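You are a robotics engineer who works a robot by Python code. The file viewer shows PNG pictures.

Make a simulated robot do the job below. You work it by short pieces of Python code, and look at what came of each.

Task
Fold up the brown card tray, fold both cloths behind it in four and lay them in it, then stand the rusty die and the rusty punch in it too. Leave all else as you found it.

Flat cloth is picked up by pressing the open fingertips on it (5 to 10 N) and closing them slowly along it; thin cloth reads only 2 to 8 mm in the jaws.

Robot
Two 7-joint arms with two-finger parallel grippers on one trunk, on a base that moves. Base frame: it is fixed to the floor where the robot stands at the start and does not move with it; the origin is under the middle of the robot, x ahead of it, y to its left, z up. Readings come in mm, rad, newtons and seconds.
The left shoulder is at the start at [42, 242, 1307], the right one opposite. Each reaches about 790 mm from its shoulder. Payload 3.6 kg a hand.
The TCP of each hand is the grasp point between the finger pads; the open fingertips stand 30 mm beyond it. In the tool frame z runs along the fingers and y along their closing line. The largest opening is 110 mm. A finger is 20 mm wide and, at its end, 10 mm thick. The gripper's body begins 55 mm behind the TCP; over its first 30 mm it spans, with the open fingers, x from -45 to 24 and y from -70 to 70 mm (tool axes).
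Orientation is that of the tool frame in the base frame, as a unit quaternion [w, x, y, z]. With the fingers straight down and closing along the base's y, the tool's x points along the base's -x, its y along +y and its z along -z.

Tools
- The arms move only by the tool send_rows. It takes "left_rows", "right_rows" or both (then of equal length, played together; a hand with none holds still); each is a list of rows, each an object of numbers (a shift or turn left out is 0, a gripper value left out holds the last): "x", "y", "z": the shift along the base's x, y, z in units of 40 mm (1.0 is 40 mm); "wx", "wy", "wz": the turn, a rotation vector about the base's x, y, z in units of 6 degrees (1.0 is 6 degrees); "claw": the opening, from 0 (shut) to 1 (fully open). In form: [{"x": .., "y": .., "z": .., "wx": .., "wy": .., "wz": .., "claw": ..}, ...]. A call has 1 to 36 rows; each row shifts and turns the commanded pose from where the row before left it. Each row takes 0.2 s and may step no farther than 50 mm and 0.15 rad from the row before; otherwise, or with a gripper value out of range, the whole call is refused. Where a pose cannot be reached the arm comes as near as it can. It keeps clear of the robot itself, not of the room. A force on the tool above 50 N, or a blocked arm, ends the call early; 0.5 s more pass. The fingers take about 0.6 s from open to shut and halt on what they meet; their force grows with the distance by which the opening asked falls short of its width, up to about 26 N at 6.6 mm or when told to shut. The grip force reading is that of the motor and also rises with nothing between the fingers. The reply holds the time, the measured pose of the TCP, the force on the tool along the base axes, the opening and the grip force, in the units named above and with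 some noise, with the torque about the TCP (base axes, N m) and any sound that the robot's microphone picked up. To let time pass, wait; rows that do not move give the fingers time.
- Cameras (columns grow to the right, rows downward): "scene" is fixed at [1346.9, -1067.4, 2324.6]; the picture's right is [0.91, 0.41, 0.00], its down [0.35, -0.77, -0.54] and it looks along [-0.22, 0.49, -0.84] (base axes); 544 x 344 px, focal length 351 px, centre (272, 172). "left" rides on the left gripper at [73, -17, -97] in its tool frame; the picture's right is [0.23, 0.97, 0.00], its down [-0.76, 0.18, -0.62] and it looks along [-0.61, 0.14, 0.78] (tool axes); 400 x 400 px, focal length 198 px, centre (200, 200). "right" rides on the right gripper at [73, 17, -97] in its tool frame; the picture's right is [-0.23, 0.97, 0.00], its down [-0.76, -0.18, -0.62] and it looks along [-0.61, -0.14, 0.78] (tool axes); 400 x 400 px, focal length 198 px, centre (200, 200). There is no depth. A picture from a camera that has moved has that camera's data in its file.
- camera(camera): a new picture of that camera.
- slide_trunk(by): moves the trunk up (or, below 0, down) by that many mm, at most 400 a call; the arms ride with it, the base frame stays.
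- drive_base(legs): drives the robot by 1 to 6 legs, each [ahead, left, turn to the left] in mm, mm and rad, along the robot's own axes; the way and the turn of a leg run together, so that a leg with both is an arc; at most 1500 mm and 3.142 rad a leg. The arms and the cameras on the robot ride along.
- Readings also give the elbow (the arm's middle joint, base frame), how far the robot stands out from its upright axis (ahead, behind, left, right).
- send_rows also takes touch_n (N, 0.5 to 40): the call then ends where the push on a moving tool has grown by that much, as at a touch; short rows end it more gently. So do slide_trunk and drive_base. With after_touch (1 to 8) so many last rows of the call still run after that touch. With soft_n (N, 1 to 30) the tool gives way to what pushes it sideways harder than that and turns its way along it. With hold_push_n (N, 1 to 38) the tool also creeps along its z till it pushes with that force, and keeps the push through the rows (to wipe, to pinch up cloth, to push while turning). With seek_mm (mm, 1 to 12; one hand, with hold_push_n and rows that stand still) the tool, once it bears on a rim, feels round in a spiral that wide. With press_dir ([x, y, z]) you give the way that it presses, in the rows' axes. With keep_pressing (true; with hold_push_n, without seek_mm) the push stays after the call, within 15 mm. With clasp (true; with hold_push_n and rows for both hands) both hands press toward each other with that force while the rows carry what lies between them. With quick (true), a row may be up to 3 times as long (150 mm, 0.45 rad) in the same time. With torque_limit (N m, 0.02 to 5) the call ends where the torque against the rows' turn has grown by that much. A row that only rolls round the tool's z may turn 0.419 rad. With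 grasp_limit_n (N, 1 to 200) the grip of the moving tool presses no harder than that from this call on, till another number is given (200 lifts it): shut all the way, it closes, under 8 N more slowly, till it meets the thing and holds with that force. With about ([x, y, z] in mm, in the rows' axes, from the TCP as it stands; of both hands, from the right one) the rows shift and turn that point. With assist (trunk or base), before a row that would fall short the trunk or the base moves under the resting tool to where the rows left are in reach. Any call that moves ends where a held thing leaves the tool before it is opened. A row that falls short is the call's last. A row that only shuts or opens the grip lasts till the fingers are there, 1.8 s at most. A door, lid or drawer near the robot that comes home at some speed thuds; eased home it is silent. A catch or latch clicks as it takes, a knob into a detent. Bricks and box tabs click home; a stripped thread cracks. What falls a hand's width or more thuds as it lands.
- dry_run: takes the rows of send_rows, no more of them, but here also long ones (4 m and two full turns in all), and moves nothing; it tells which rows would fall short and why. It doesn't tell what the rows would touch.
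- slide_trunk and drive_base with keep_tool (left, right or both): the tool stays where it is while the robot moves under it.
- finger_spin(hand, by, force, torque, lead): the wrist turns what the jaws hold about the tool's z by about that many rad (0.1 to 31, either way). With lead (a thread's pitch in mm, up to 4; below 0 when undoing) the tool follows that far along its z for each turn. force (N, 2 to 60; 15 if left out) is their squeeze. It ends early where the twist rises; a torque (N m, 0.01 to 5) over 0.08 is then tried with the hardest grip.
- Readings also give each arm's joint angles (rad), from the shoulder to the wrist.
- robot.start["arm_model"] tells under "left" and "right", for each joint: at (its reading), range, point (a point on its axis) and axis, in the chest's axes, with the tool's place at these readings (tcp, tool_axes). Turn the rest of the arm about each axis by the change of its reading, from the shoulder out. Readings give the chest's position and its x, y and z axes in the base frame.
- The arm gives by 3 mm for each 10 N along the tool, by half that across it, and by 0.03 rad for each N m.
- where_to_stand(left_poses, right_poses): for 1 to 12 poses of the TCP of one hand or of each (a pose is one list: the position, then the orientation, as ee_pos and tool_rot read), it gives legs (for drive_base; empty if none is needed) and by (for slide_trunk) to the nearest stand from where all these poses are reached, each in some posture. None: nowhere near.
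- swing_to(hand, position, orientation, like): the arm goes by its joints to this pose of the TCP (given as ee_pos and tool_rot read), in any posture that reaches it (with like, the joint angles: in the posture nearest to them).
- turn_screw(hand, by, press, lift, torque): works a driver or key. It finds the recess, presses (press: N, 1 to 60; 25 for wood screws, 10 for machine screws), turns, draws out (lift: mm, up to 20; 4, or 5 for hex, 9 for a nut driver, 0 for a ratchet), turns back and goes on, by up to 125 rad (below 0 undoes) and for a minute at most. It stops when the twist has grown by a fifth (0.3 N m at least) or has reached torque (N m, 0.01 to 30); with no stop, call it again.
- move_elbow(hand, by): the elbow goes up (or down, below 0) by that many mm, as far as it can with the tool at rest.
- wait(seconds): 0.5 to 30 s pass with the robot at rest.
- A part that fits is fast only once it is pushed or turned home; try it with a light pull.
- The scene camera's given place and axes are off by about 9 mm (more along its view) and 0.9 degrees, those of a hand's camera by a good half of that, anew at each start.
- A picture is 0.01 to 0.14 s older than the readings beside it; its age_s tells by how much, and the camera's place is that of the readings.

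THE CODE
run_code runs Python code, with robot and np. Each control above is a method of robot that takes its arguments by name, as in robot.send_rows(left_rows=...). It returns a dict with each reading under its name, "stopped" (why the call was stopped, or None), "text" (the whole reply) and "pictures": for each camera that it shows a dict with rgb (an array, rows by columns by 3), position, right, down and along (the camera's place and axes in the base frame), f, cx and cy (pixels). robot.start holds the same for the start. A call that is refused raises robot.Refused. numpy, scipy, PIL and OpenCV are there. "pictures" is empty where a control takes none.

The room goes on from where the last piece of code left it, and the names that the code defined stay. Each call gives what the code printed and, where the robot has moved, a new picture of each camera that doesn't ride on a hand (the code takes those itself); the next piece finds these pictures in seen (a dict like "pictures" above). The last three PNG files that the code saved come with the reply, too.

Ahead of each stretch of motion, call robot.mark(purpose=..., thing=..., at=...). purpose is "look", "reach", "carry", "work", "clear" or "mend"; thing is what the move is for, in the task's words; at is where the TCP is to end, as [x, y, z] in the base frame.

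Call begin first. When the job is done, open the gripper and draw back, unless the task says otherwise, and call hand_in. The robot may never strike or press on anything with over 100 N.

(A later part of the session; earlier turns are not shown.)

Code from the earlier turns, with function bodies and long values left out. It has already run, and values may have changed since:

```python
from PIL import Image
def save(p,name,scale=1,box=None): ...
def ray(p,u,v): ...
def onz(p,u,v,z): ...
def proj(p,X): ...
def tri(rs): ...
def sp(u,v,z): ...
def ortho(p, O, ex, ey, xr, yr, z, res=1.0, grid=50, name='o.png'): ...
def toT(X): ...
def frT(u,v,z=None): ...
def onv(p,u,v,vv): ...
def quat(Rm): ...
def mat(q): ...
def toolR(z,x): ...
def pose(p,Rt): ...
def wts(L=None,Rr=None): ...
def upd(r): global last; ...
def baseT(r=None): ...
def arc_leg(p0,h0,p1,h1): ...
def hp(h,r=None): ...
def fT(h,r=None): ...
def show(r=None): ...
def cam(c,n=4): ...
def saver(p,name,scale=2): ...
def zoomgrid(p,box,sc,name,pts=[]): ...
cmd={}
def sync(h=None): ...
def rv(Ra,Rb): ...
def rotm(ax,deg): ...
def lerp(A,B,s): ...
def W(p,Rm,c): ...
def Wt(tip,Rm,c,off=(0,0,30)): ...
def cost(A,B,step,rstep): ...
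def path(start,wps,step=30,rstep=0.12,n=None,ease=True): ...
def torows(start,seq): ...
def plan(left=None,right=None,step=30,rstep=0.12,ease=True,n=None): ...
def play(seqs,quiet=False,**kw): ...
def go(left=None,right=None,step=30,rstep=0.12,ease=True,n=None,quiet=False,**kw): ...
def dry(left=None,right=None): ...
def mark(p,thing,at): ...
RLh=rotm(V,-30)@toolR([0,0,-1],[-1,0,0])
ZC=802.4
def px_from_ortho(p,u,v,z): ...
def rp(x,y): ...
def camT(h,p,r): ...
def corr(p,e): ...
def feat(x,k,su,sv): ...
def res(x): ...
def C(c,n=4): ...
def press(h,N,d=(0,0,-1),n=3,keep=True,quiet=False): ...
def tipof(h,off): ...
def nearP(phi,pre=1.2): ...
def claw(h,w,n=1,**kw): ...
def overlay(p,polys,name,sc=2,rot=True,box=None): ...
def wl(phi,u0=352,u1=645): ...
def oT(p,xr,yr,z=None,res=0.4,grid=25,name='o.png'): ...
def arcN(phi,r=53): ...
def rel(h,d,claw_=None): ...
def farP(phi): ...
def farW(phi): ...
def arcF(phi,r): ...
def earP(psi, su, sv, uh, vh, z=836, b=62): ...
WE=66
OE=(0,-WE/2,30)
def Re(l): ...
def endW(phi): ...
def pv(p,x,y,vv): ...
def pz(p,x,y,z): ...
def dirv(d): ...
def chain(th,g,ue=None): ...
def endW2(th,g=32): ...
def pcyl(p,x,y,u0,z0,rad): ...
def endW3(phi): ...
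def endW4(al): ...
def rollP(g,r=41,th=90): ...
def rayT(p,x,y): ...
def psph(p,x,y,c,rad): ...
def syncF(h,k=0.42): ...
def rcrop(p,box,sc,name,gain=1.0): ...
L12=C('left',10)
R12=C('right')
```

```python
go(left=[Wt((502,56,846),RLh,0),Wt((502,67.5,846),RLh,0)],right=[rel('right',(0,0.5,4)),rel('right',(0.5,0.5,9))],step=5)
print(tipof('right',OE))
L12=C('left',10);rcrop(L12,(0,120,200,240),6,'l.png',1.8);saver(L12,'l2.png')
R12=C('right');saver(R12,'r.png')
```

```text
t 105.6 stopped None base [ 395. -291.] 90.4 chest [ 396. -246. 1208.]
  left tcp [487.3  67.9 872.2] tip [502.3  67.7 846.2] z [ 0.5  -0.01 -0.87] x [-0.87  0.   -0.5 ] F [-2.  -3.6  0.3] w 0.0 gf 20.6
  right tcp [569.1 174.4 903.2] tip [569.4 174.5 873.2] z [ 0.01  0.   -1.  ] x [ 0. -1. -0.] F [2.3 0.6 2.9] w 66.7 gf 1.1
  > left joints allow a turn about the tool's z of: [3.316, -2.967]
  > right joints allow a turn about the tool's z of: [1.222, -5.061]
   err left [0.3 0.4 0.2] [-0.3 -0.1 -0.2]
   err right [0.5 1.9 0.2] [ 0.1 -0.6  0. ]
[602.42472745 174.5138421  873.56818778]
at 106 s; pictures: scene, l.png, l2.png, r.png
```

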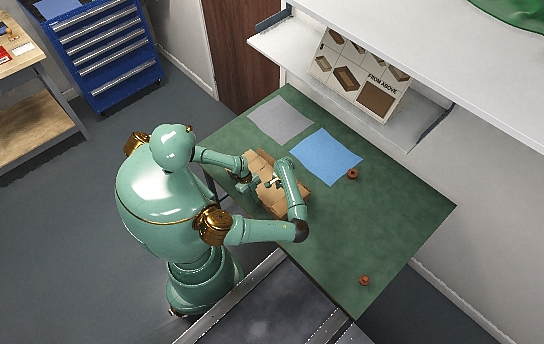

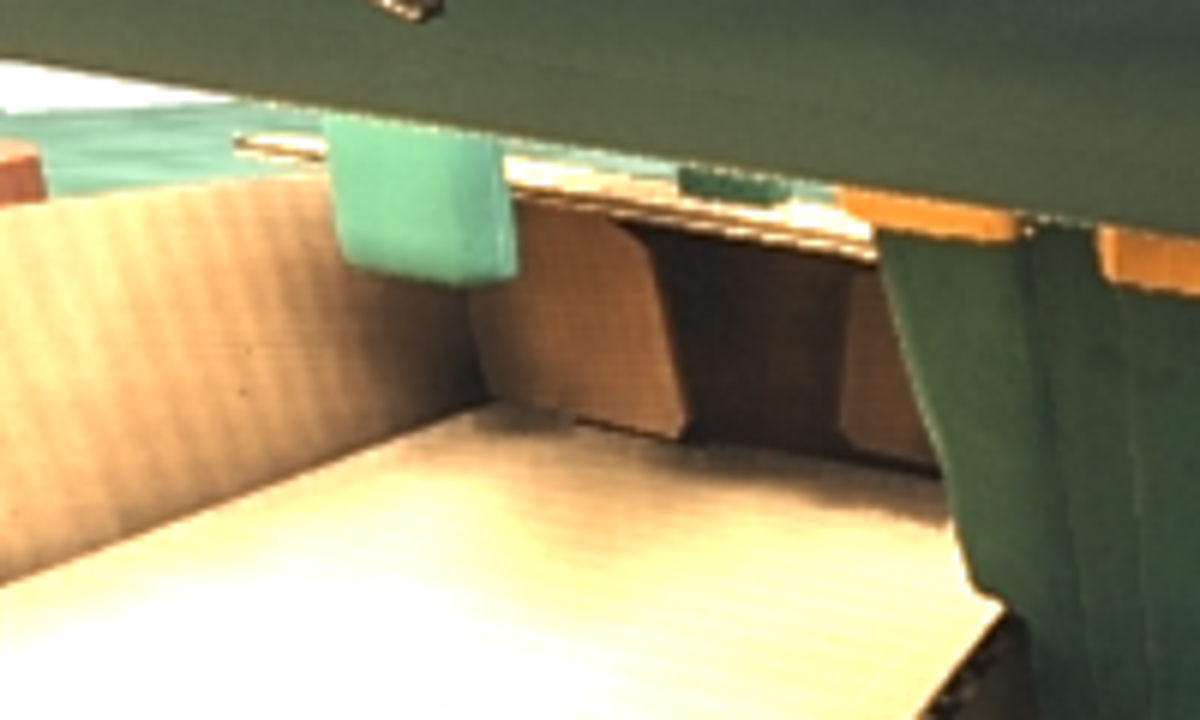

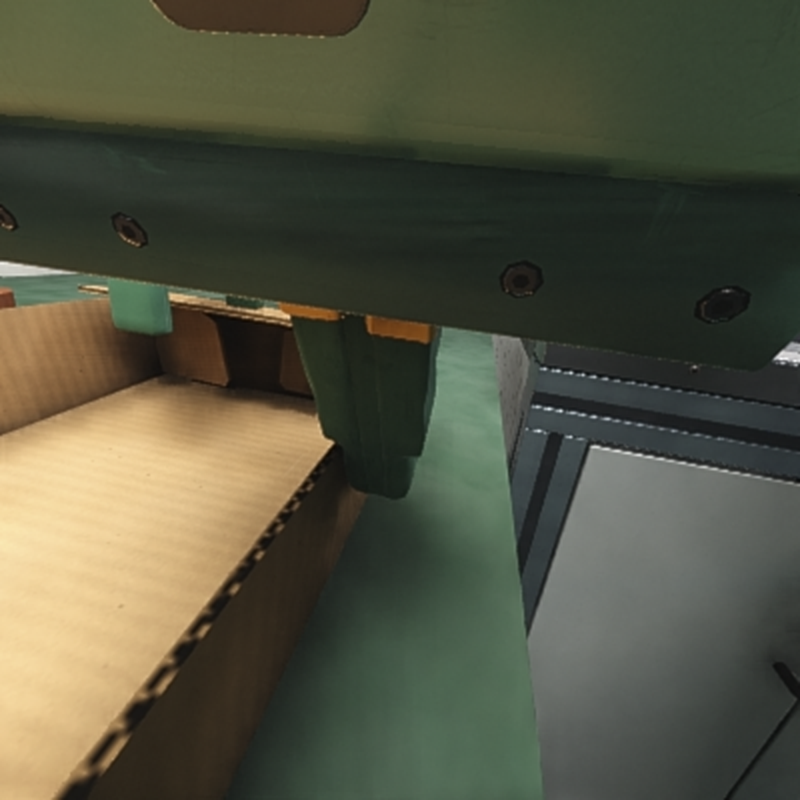

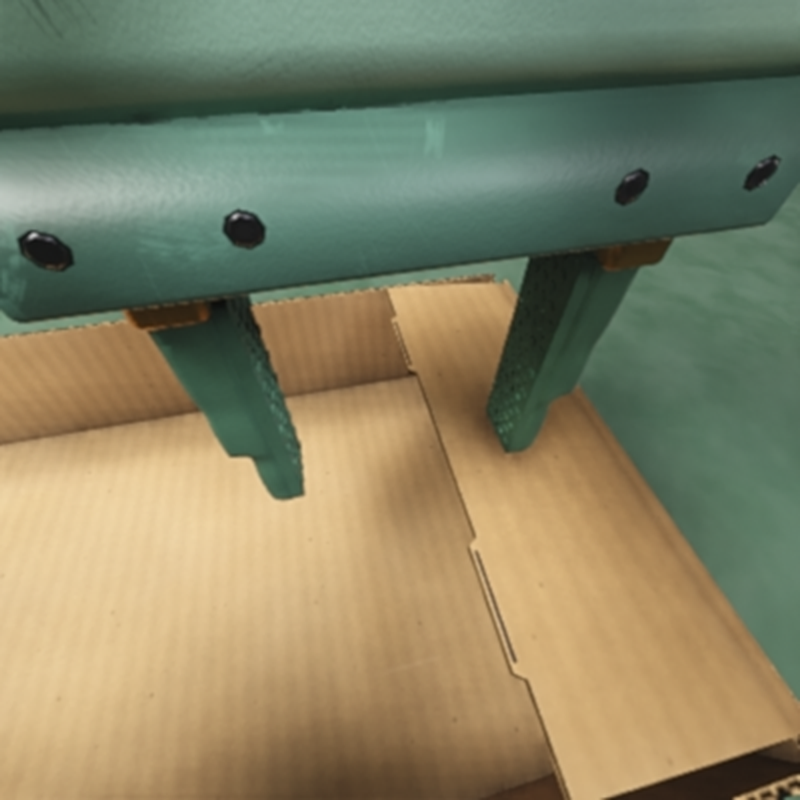

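```python
print('far corner',pz(L12,490/3,240+400/3,ZC),'far crease',pz(L12,0,240+583/3,ZC))
for nm,x,y in [('far ear tip',680/3,240+437/3),('near ear tip',855/3,240+450/3),('end crease',720/3,240+447/3)]:
    print(nm,[pz(L12,x,y,z) for z in (802.4,806,812,818)])
oT(L12,(380,700),(0,320),name='l.png');oT(R12,(480,700),(60,320),z=866,res=0.25,name='r3.png')
```

```text
far corner [648.1 278.3 802.4] far crease [533.8 280.1 802.4]
far ear tip [array([646.7, 222.5, 802.4]), array([638.7, 217.2, 806. ]), array([625.5, 208.3, 812. ]), array([612.3, 199.4, 818. ])]
near ear tip [array([658.4, 180.2, 802.4]), array([650.1, 176.2, 806. ]), array([636.3, 169.4, 812. ]), array([622.5, 162.7, 818. ])]
end crease [array([645. , 210.4, 802.4]), array([637.1, 205.4, 806. ]), array([624. , 197.1, 812. ]), array([610.9, 188.8, 818. ])]
at 106 s; pictures: l.png, r3.png
```

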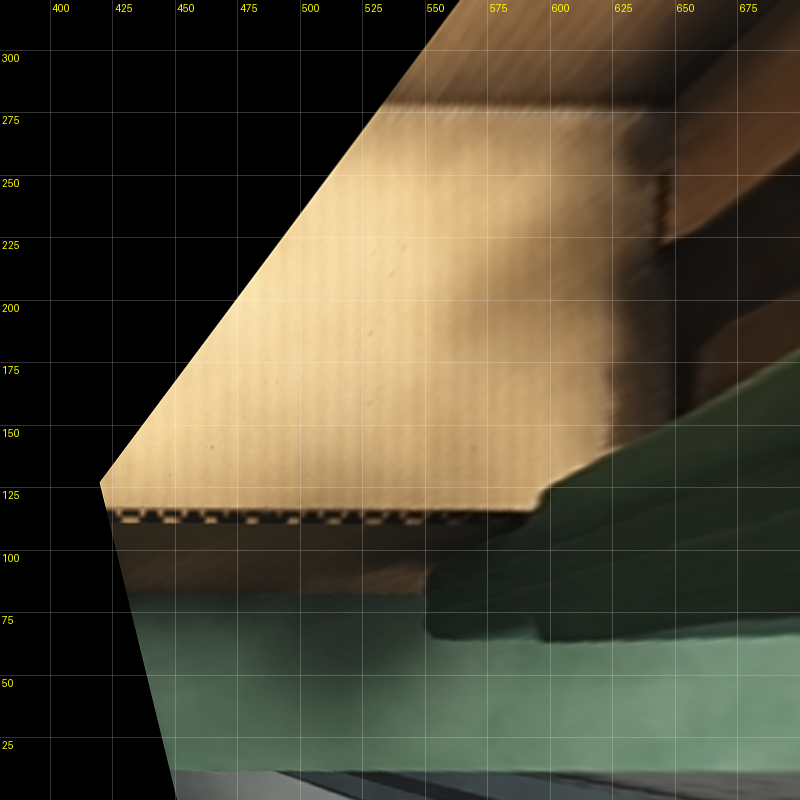

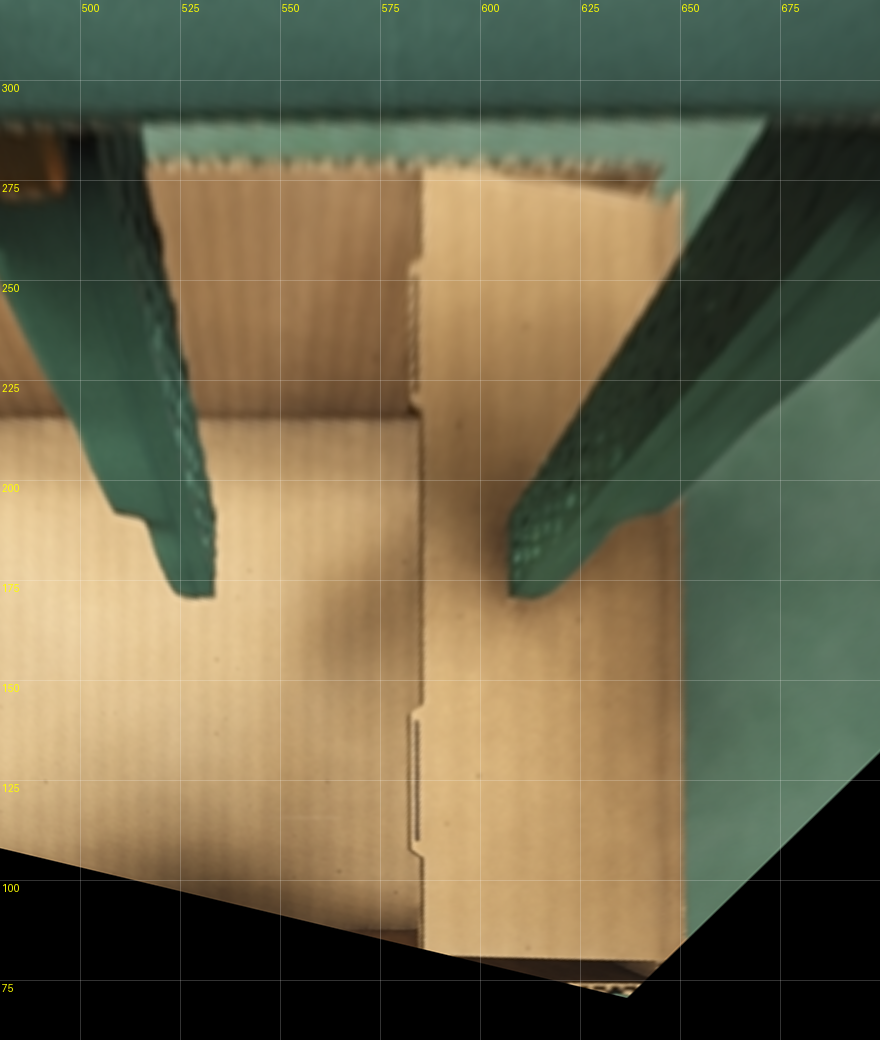

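```python
wp=[Wt((500,54,848),RLh,0),Wt((485,52,872),RLh,0),Wt((468,80,888),RLh,0),Wt((465,285,888),RLh,0),Wt((468,310,875),RLh,0),Wt((475,310,846),RLh,0)]
d=dry(left=wp)
if 'every row' in d['text']:
    mark('mend','brown card tray far wall',Wt((475,290,846),RLh,0)[0])
    go(left=wp,right=[rel('right',(0,1,-2.5))],step=25)
    L13=C('left',10);rcrop(L13,(200,140,400,260),6,'l.png',1.8);saver(L13,'l2.png');oT(L13,(380,700),(50,370),name='l3.png')
```

```text
every row is in reach
t 109.8 stopped None base [ 395. -291.] 90.4 chest [ 396. -246. 1208.]
  left tcp [460.7 310.7 871.2] tip [475.8 310.7 845.2] z [ 0.5  -0.   -0.87] x [-0.86  0.   -0.5 ] F [-0.5 -0.6  0.1] w 0.0 gf 20.7
  right tcp [569.  174.9 900.6] tip [569.3 174.9 870.6] z [ 0.01 -0.   -1.  ] x [-0. -1.  0.] F [ 1.3 -1.8  3.7] w 66.3 gf 1.0
  > left joints allow a turn about the tool's z of: [2.094, -3.84]
  > right joints allow a turn about the tool's z of: [1.222, -4.887]
   err left [ 0.7  0.7 -0.8] [ 0.1 -0.1 -0.2]
   err right [0.4 1.4 0.1] [-0.1 -0.5 -0.1]
at 110 s; pictures: scene, l.png, l2.png, l3.png
```

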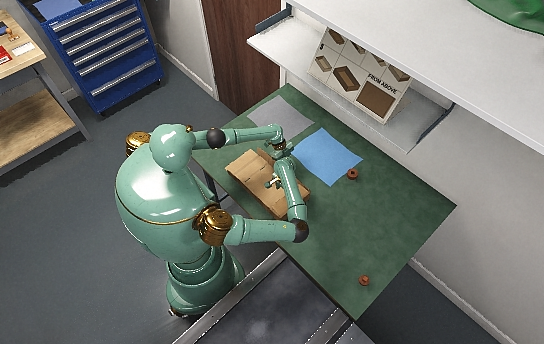

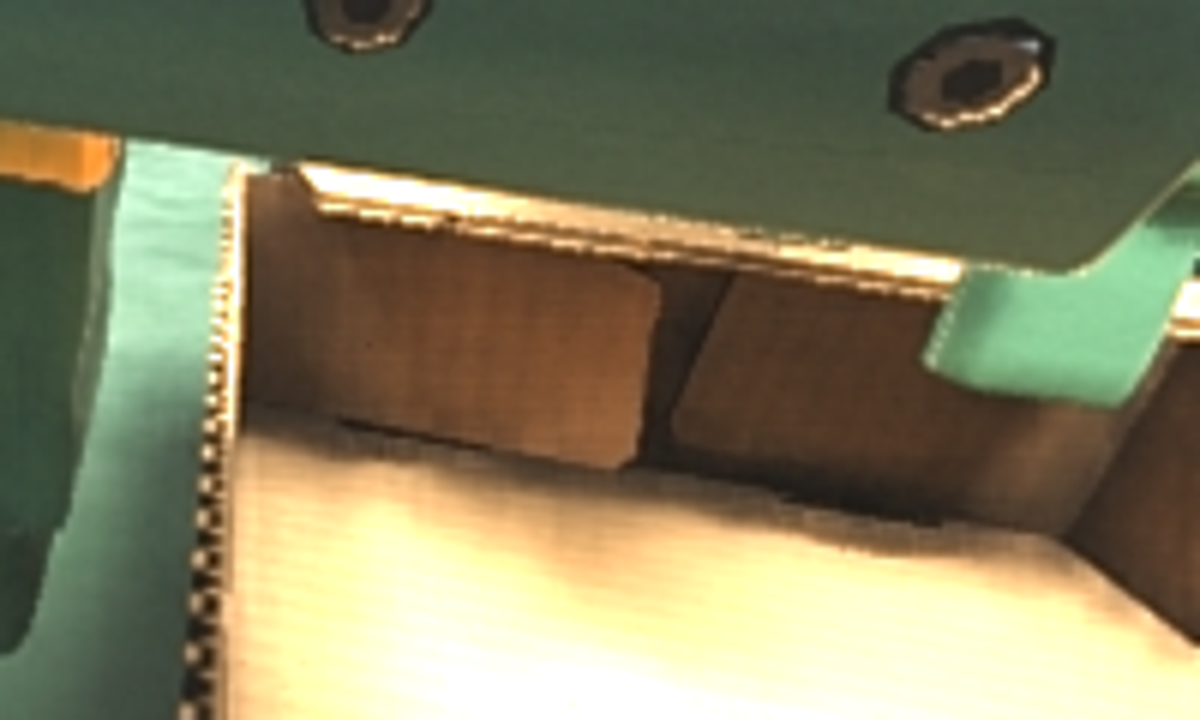

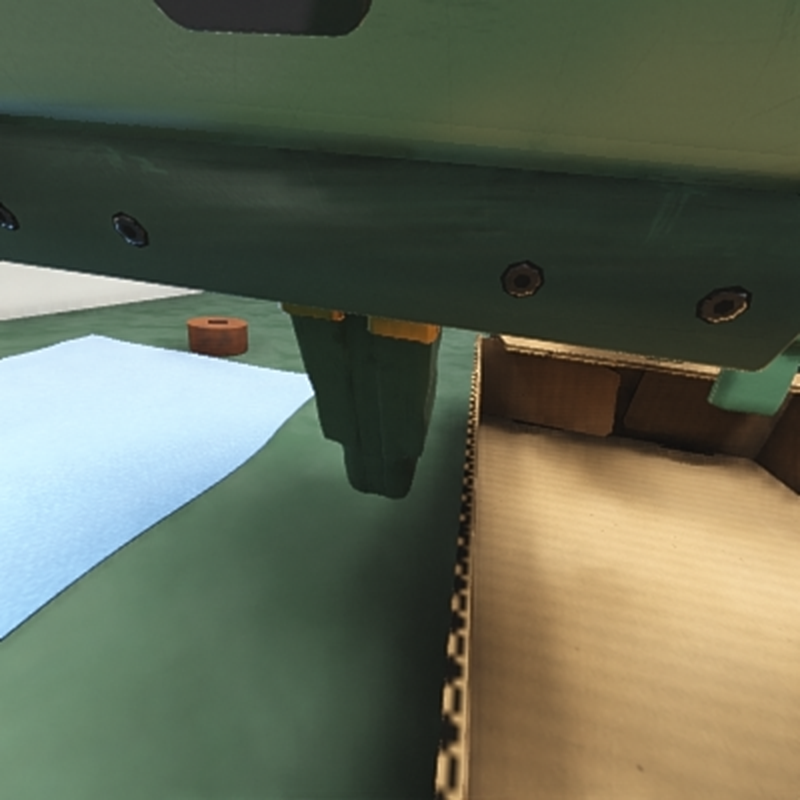

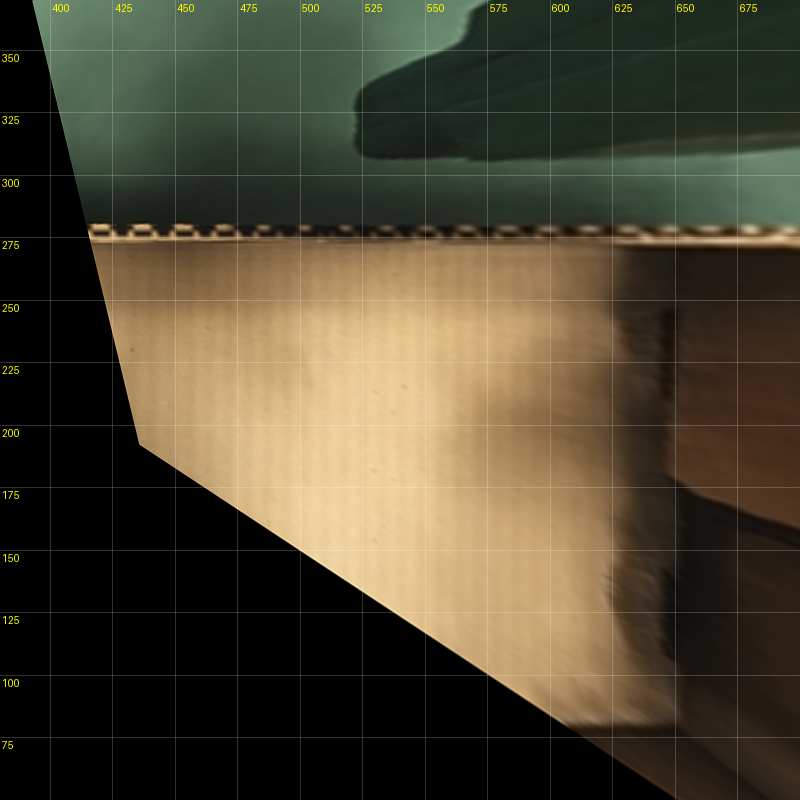

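```python
sync('left')
go(left=[Wt((475,298,846),RLh,0),Wt((475,287,846),RLh,0)],step=5)
L14=C('left',10);rcrop(L14,(170,140,370,260),6,'l.png',1.8);oT(L14,(380,700),(50,370),name='l3.png')
R12=C('right');oT(R12,(480,700),(60,320),z=866,res=0.25,name='r3.png')
```

```text
t 111.7 stopped None base [ 395. -291.] 90.4 chest [ 396. -246. 1208.]
  left tcp [459.7 288.  872.3] tip [474.5 288.  846.2] z [ 0.49 -0.   -0.87] x [-0.87 -0.   -0.49] F [-0.2  0.8  1.4] w 0.0 gf 20.2
  right tcp [568.9 175.  899.9] tip [569.  175.  869.9] z [ 0.01 -0.   -1.  ] x [ 0. -1.  0.] F [-0.2 -1.3  2.2] w 66.1 gf 0.1
  > left joints allow a turn about the tool's z of: [2.443, -3.491]
   err left [-0.3  1.   0.3] [-0.   0.3 -0. ]
at 112 s; pictures: scene, l.png, l3.png, r3.png
```

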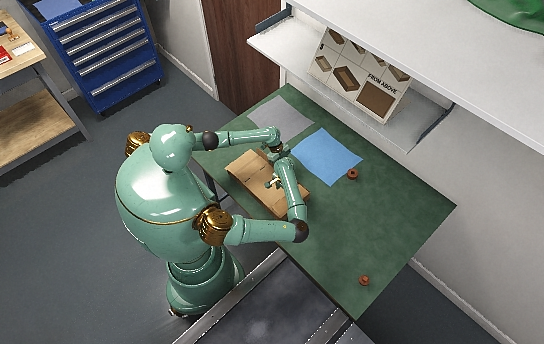

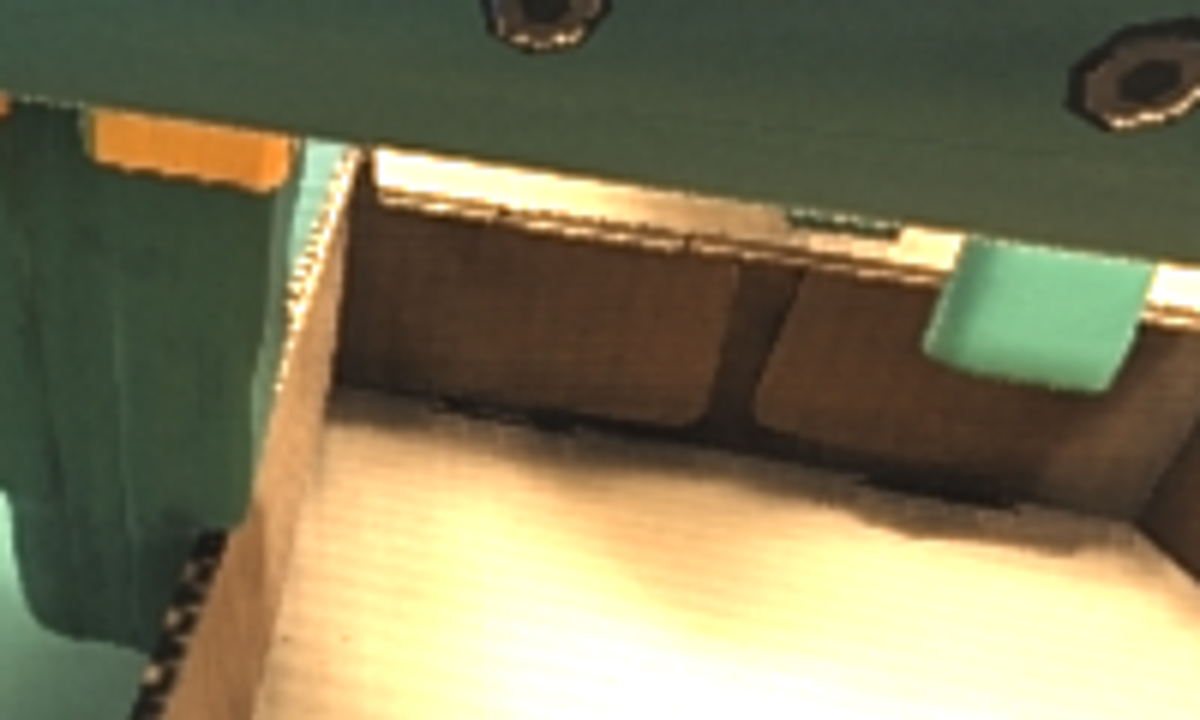

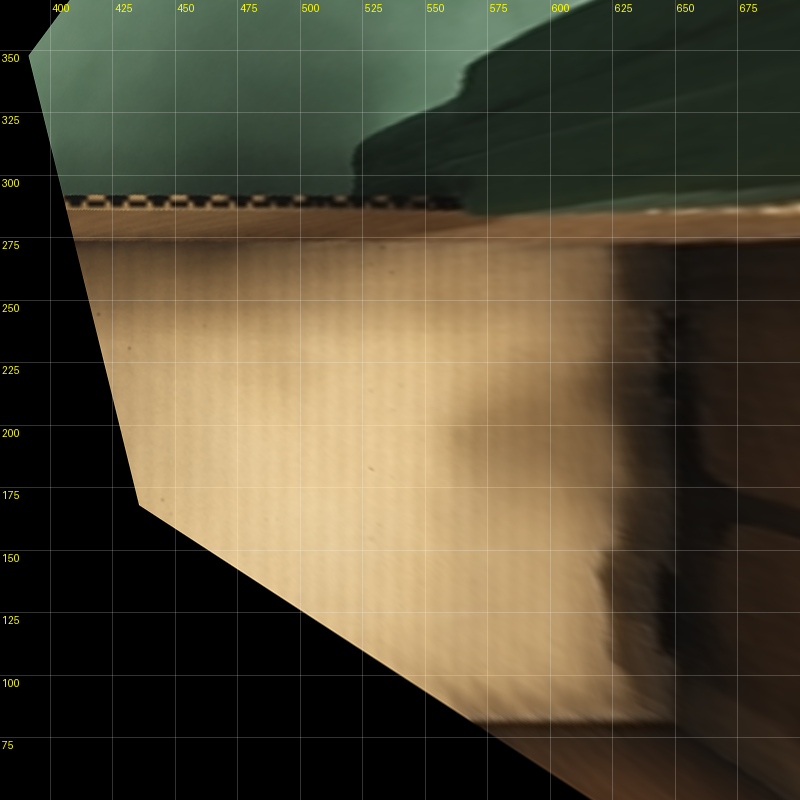

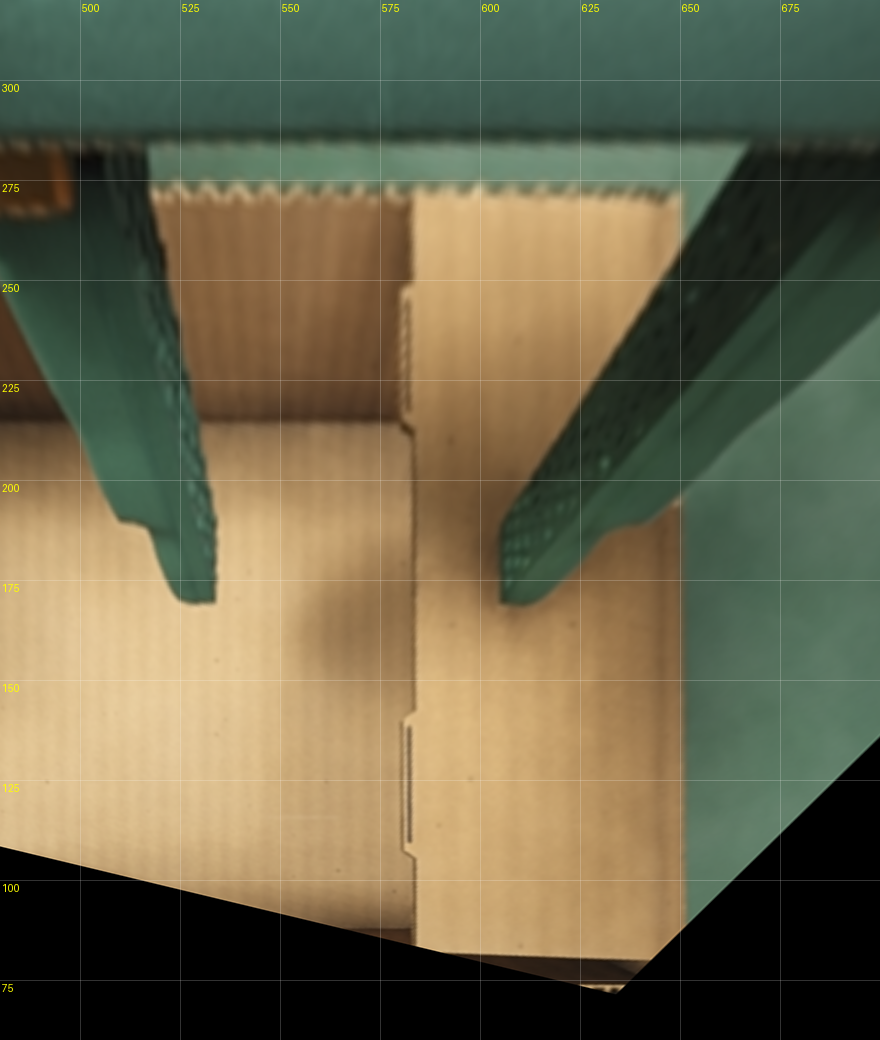

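```python
mark('work','brown card tray right inner wall',(640,175,855))
Pc=cmd['right'][0]+cmd['right'][1]@np.array(OE);print(Pc)
Rv0=cmd['right'][1]
P1=Pc+np.array([0,0,-7.5])
go(right=[Wt(P1,Rv0,WE,OE)],step=4)
def walk(h,Pfix,Rs,ws,side,lag=1):
    # keep one pad edge (side=+-1 along tool y) fixed while the opening changes; claw orders come one row later
    seq=[]
    w_prev=[cmd[h][2]]*lag+list(ws)
    ws2=list(ws)+[ws[-1]]*lag;Rs2=list(Rs)+[Rs[-1]]*lag;Ps=list(Pfix)+[Pfix[-1]]*lag
    for Pp,Rm,w,wc in zip(Ps,Rs2,ws2,w_prev):
        q=Wt(Pp,Rm,w,(0,side*w/2,30));seq.append((q[0],q[1],float(wc)))
    return seq
if fT('right')[2]<9:
    ws=list(np.linspace(WE,3,11)[1:])
    play({'right':walk('right',[P1]*10,[Rv0]*10,ws,-1)})
R12=C('right');saver(R12,'r.png');oT(R12,(540,720),(60,320),z=866,res=0.25,name='r3.png')
L14=C('left',6);rcrop(L14,(170,140,370,260),6,'l.png',1.8)
```

```text
[601.5717306  173.5        870.53839391]
t 112.3 stopped None base [ 395. -291.] 90.4 chest [ 396. -246. 1208.]
  left tcp [459.7 287.7 872.3] tip [474.6 287.7 846.2] z [ 0.49 -0.   -0.87] x [-0.87 -0.   -0.49] F [-0.2  0.7  1.4] w 0.0 gf 20.0
  right tcp [568.7 175.4 893.1] tip [568.9 175.3 863.1] z [ 0.01 -0.   -1.  ] x [-0. -1.  0.] F [-0.2 -2.5  3.4] w 66.1 gf 0.1
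  > right joints allow a turn about the tool's z of: [1.396, -4.887]
   err right [0.1 1.9 0.1] [-0.1 -0.3 -0.2]
t 115.2 stopped None base [ 395. -291.] 90.4 chest [ 396. -245. 1208.]
  left tcp [459.8 287.8 871.8] tip [474.6 287.8 845.7] z [ 0.49 -0.   -0.87] x [-0.87 -0.   -0.49] F [-0.5 -0.2  0.3] w 0.0 gf 20.8
  right tcp [599.6 175.5 891.9] tip [599.6 175.4 861.9] z [-0. -0. -1.] x [ 0. -1.  0.] F [ 0.4 -0.3  2.3] w 2.5 gf 0.1
  > right joints allow a turn about the tool's z of: [1.396, -4.712]
   err right [-0.5  2.  -1.1] [-0.1  0.1  0. ]
at 115 s; pictures: scene, r.png, r3.png, l.png
```

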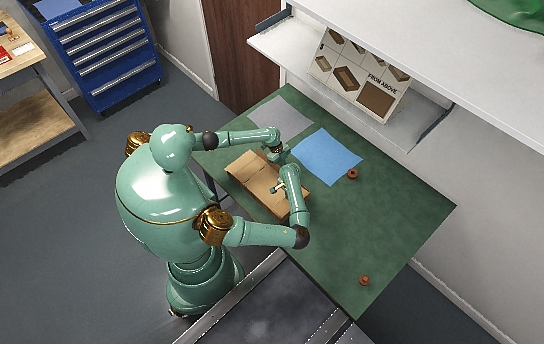

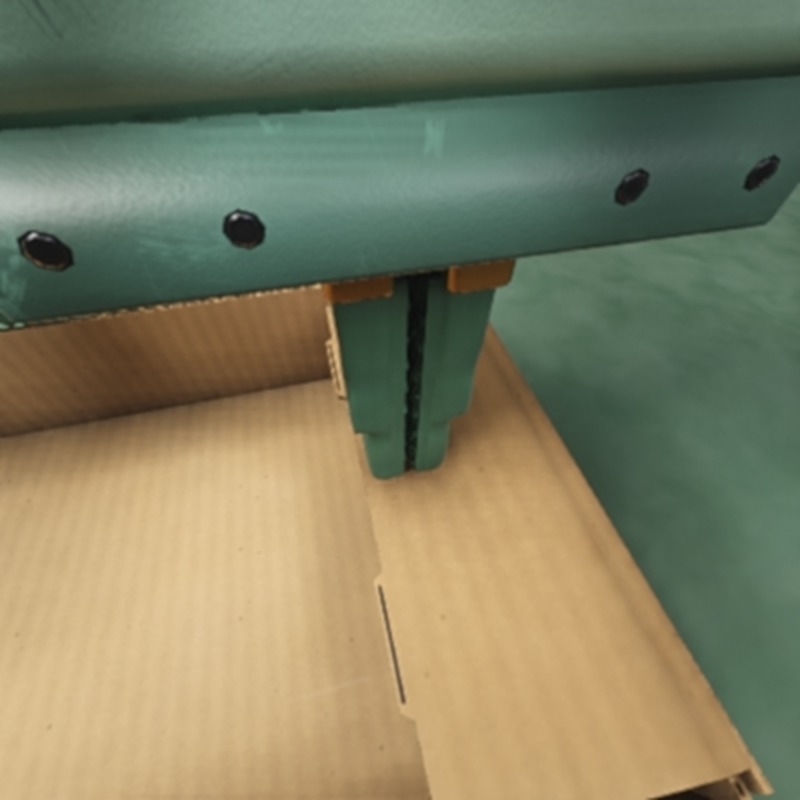

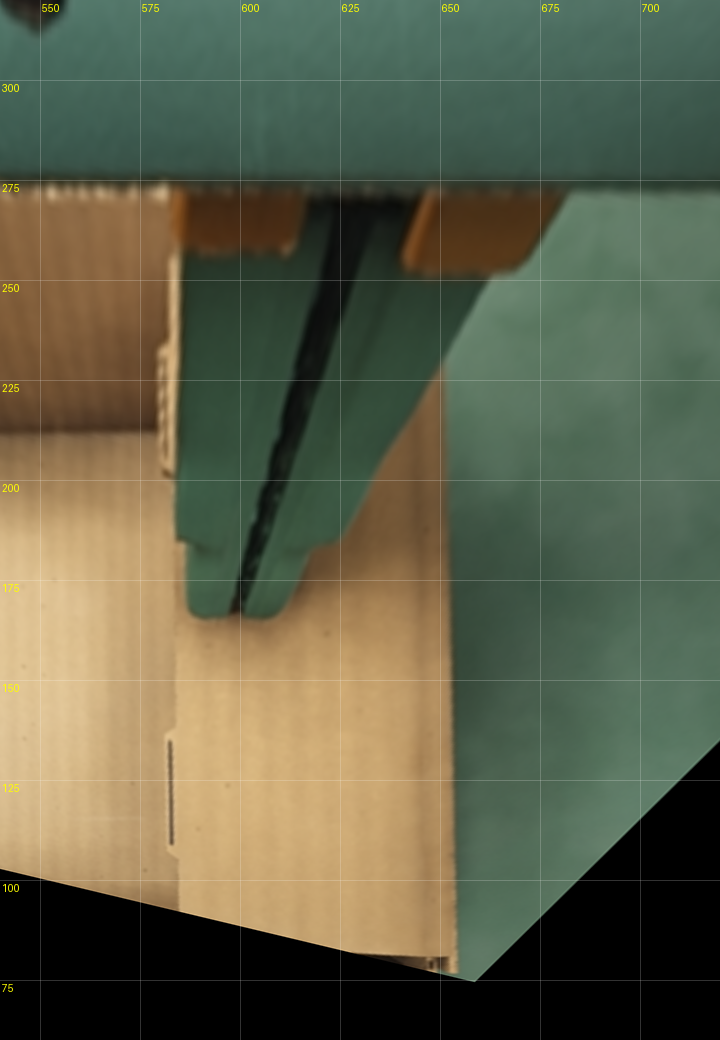

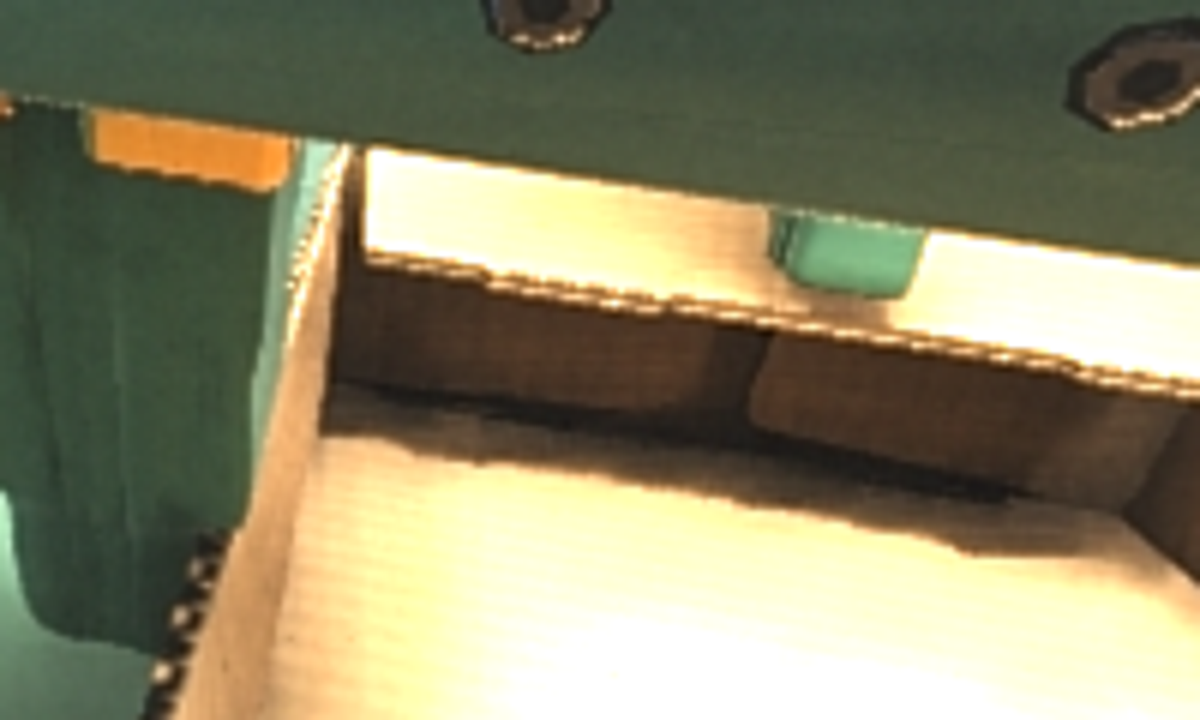

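```python
c=cmd['right'];Pin=c[0]+c[1]@np.array([0,1.5,30]);print(Pin)
go(right=[Wt(Pin+np.array([0,0,0.3]),Re(-13),3,(0,1.5,30))],rstep=0.06,quiet=True)
Pin=Pin+np.array([0,0,0.3])
ws=list(np.linspace(3,66,11)[1:])
play({'right':walk('right',[Pin]*10,[Re(-13)]*10,ws,+1)})
print(tipof('right',(0,33,30)),tipof('right',(0,-33,30)))
R12=C('right');saver(R12,'r.png');oT(R12,(540,720),(60,320),z=866,res=0.25,name='r3.png')
```

```text
[598.5717306  173.5        863.03839391]
t 119.9 stopped None base [ 395. -291.] 90.4 chest [ 396. -246. 1208.]
  left tcp [459.8 287.6 871.8] tip [474.7 287.6 845.7] z [ 0.49 -0.   -0.87] x [-0.87  0.   -0.49] F [-0.2 -0.7  0.2] w 0.0 gf 20.5
  right tcp [622.2 172.4 899.6] tip [629.  172.4 870.4] z [ 0.23  0.   -0.97] x [-0. -1. -0.] F [-0.1 -1.   1.5] w 66.3 gf 0.1
  > right joints allow a turn about the tool's z of: [1.222, -5.061]
   err right [-1.8 -1.1 -0.4] [ 0.1 -0.1 -0. ]
[596.84278769 172.44957508 862.91918009] [661.13568874 172.36638528 877.83279649]
at 120 s; pictures: scene, r.png, r3.png
```

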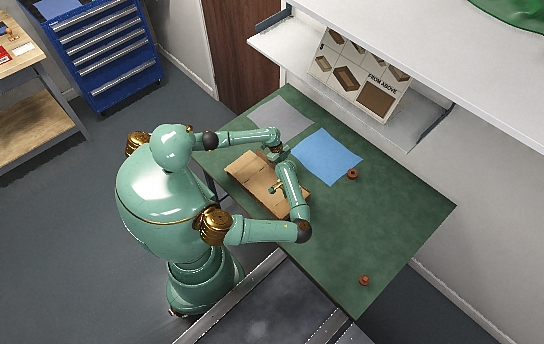

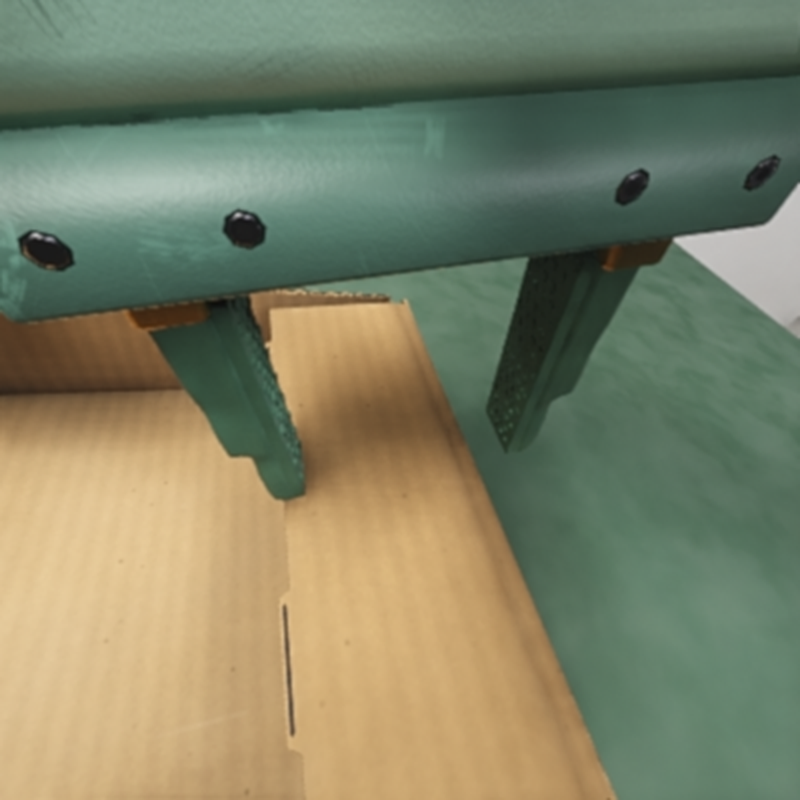

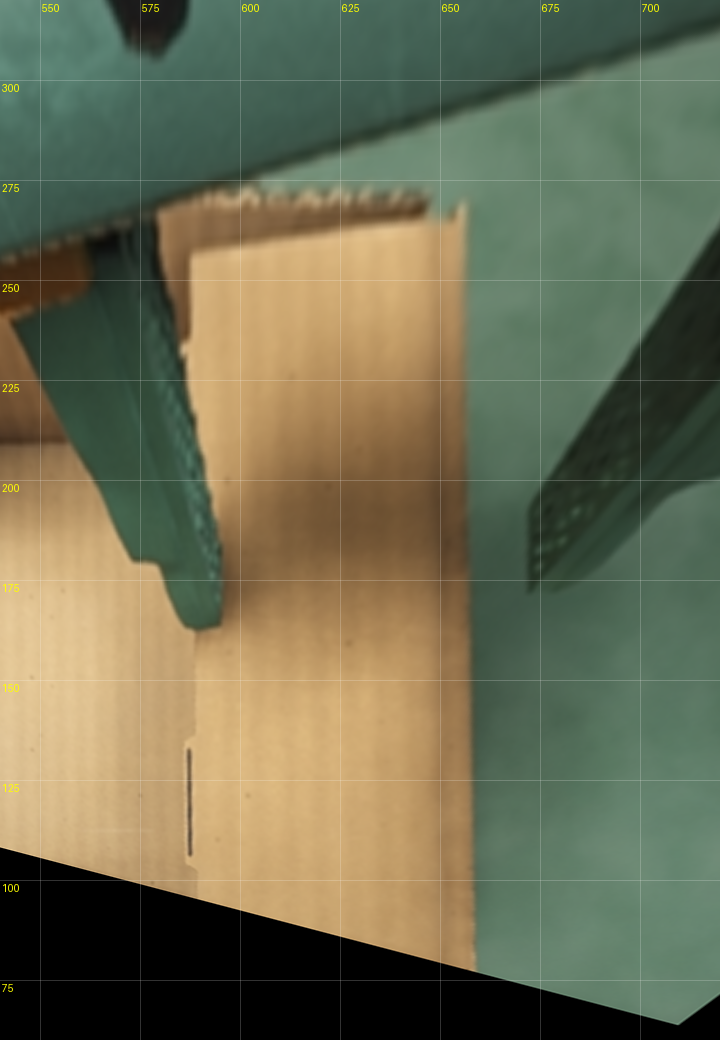

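```python
OI=lambda w:(0,w/2,30)
go(right=[Wt(Pin+np.array([0.8,0,-3]),Re(-3),66,OI(66)),Wt(Pin+np.array([2,0,-9]),Re(0),66,OI(66))],step=5,rstep=0.08,quiet=True)
P2=Pin+np.array([2,0,-9])
play({'right':walk('right',[P2+np.array([k*0.7,0,-k*0.7]) for k in (1,2,3)],[Re(0)]*3,[60,54,48.5],+1)})
print(tipof('right',OI(48.5)),tipof('right',(0,-24.2,30)))
R12=C('right');saver(R12,'r.png');oT(R12,(540,720),(60,320),z=866,res=0.25,name='r3.png')
L14=C('left',6);rcrop(L14,(170,140,370,260),6,'l.png',1.8)
```

```text
t 122.9 stopped None base [ 395. -291.] 90.4 chest [ 396. -245. 1208.]
  left tcp [459.8 287.8 871.8] tip [474.6 287.8 845.7] z [ 0.49 -0.   -0.87] x [-0.87 -0.   -0.49] F [-0.3 -0.8 -0.1] w 0.0 gf 20.0
  right tcp [625.8 172.4 882.3] tip [625.8 172.4 852.3] z [ 0. -0. -1.] x [ 0. -1.  0.] F [ 1.8 -0.2  1.8] w 49.0 gf 2.3
  > right joints allow a turn about the tool's z of: [1.396, -4.712]
   err right [-1.2 -1.1  0.1] [-0.1 -0.1  0.2]
[601.55669111 172.31278137 852.25977081] [650.00643333 172.44879528 852.34026623]
at 123 s; pictures: scene, r.png, r3.png, l.png
```

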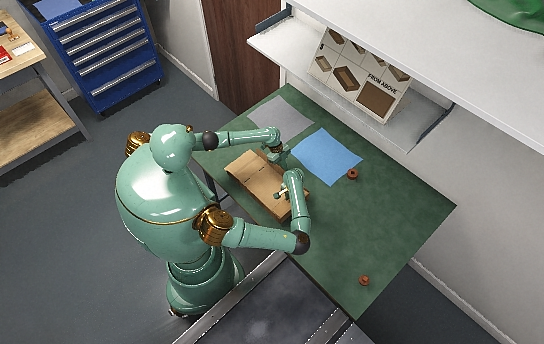

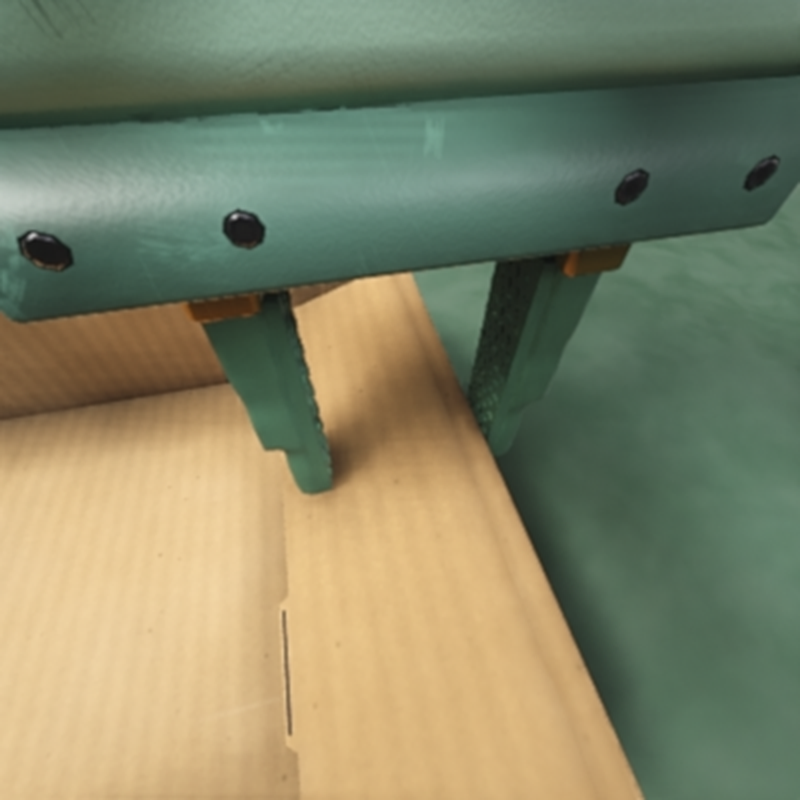

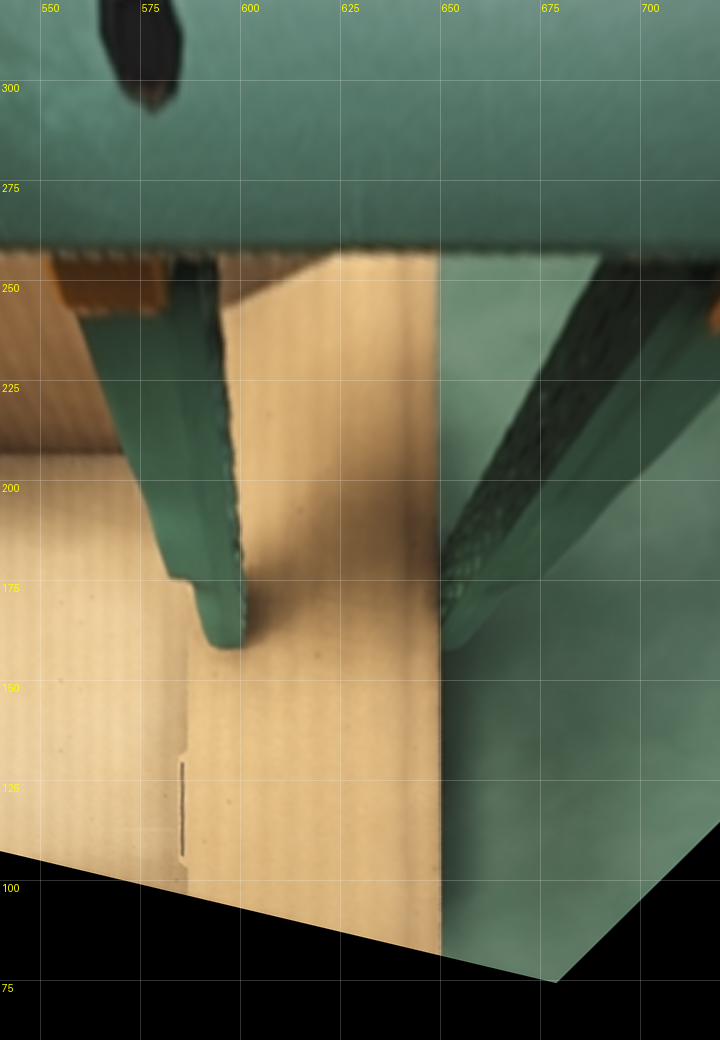

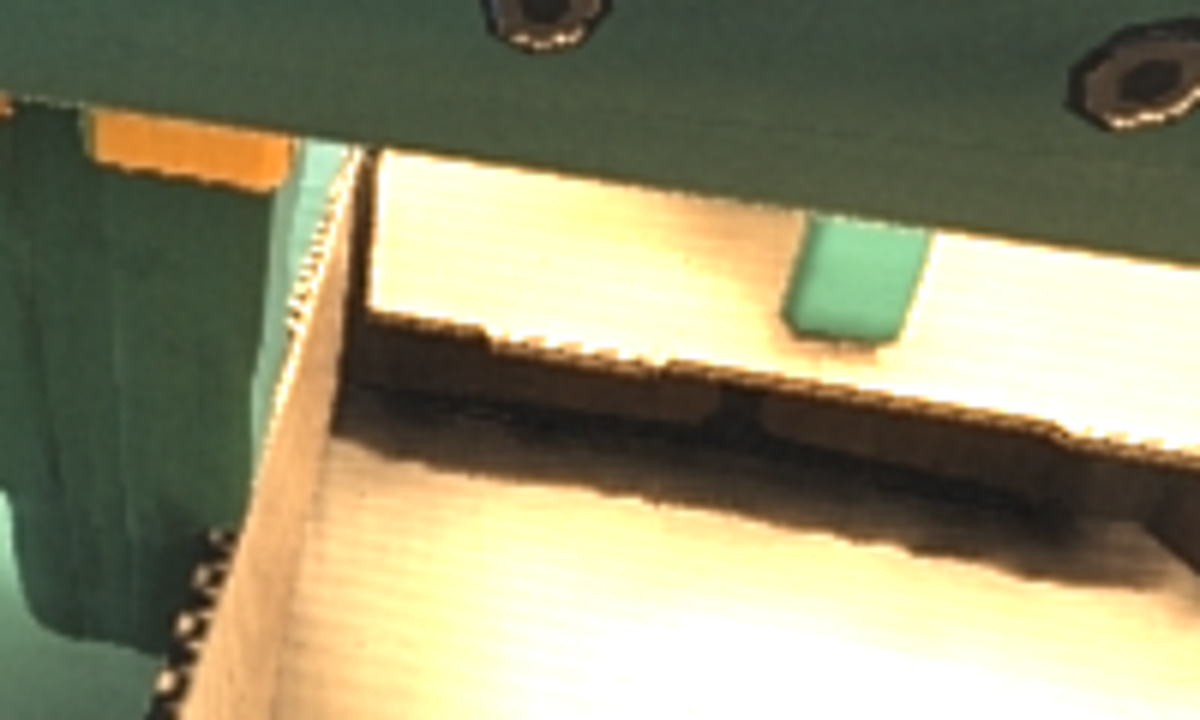

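```python
c=cmd['right'];Po=c[0]+c[1]@np.array([0,-c[2]/2,30]);print(Po)
bs=[28,36,44,52,60,67,73]
Ps=[np.array([Po[0],Po[1],868-45*np.sin(np.radians(b))]) for b in bs];ws=[650-(643-45*np.cos(np.radians(b))) for b in bs];print(np.round(ws,1))
play({'right':walk('right',Ps,[Re(0)]*len(bs),ws,-1)})
L14=C('left',6);rcrop(L14,(170,140,370,260),6,'l2.png',1.8)
if abs(fT('right')[2])<15:
    Pe=Ps[-1]+np.array([0,0,-1])
    sq=walk('right',[Pe]*3,[Re(0)]*3,[15,10,8],-1)
    sq+=[(sq[-1][0],sq[-1][1],0.0)]*3
    play({'right':sq})
R12=C('right');saver(R12,'r.png')
L14=C('left',6);rcrop(L14,(170,140,370,260),6,'l.png',1.8)
```

```text
[651.1717306  173.5        852.23839391]
[46.7 43.4 39.4 34.7 29.5 24.6 20.2]
t 125.1 stopped None base [ 395. -291.] 90.4 chest [ 396. -246. 1208.]
  left tcp [459.4 287.7 872. ] tip [474.3 287.6 846. ] z [ 0.5  -0.   -0.87] x [-0.87  0.   -0.5 ] F [-0.2 -0.7  0.2] w 0.0 gf 20.3
  right tcp [638.  172.5 856.4] tip [637.9 172.5 826.4] z [-0.  0. -1.] x [ 0. -1. -0.] F [-2.7  0.5  5.1] w 23.2 gf 9.9
  > right joints allow a turn about the tool's z of: [1.571, -4.363]
   err right [-3.  -1.   1.4] [0.  0.3 0. ]
t 126.7 stopped None base [ 395. -291.] 90.4 chest [ 395. -246. 1208.]
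  left tcp [459.2 287.7 872. ] tip [474.1 287.7 846. ] z [ 0.5  -0.   -0.87] x [-0.87  0.   -0.5 ] F [ 0.1 -0.7  0.1] w 0.0 gf 20.4
  right tcp [642.2 172.5 856.3] tip [641.5 172.4 826.3] z [-0.02 -0.   -1.  ] x [ 0. -1.  0.] F [-5.5  0.7  7.2] w 21.3 gf 21.6
  > right joints allow a turn about the tool's z of: [1.571, -4.363]
   err right [-5.  -1.   2.3] [-0.1  1.3  0.2]
at 127 s; pictures: scene, l2.png, r.png, l.png
```

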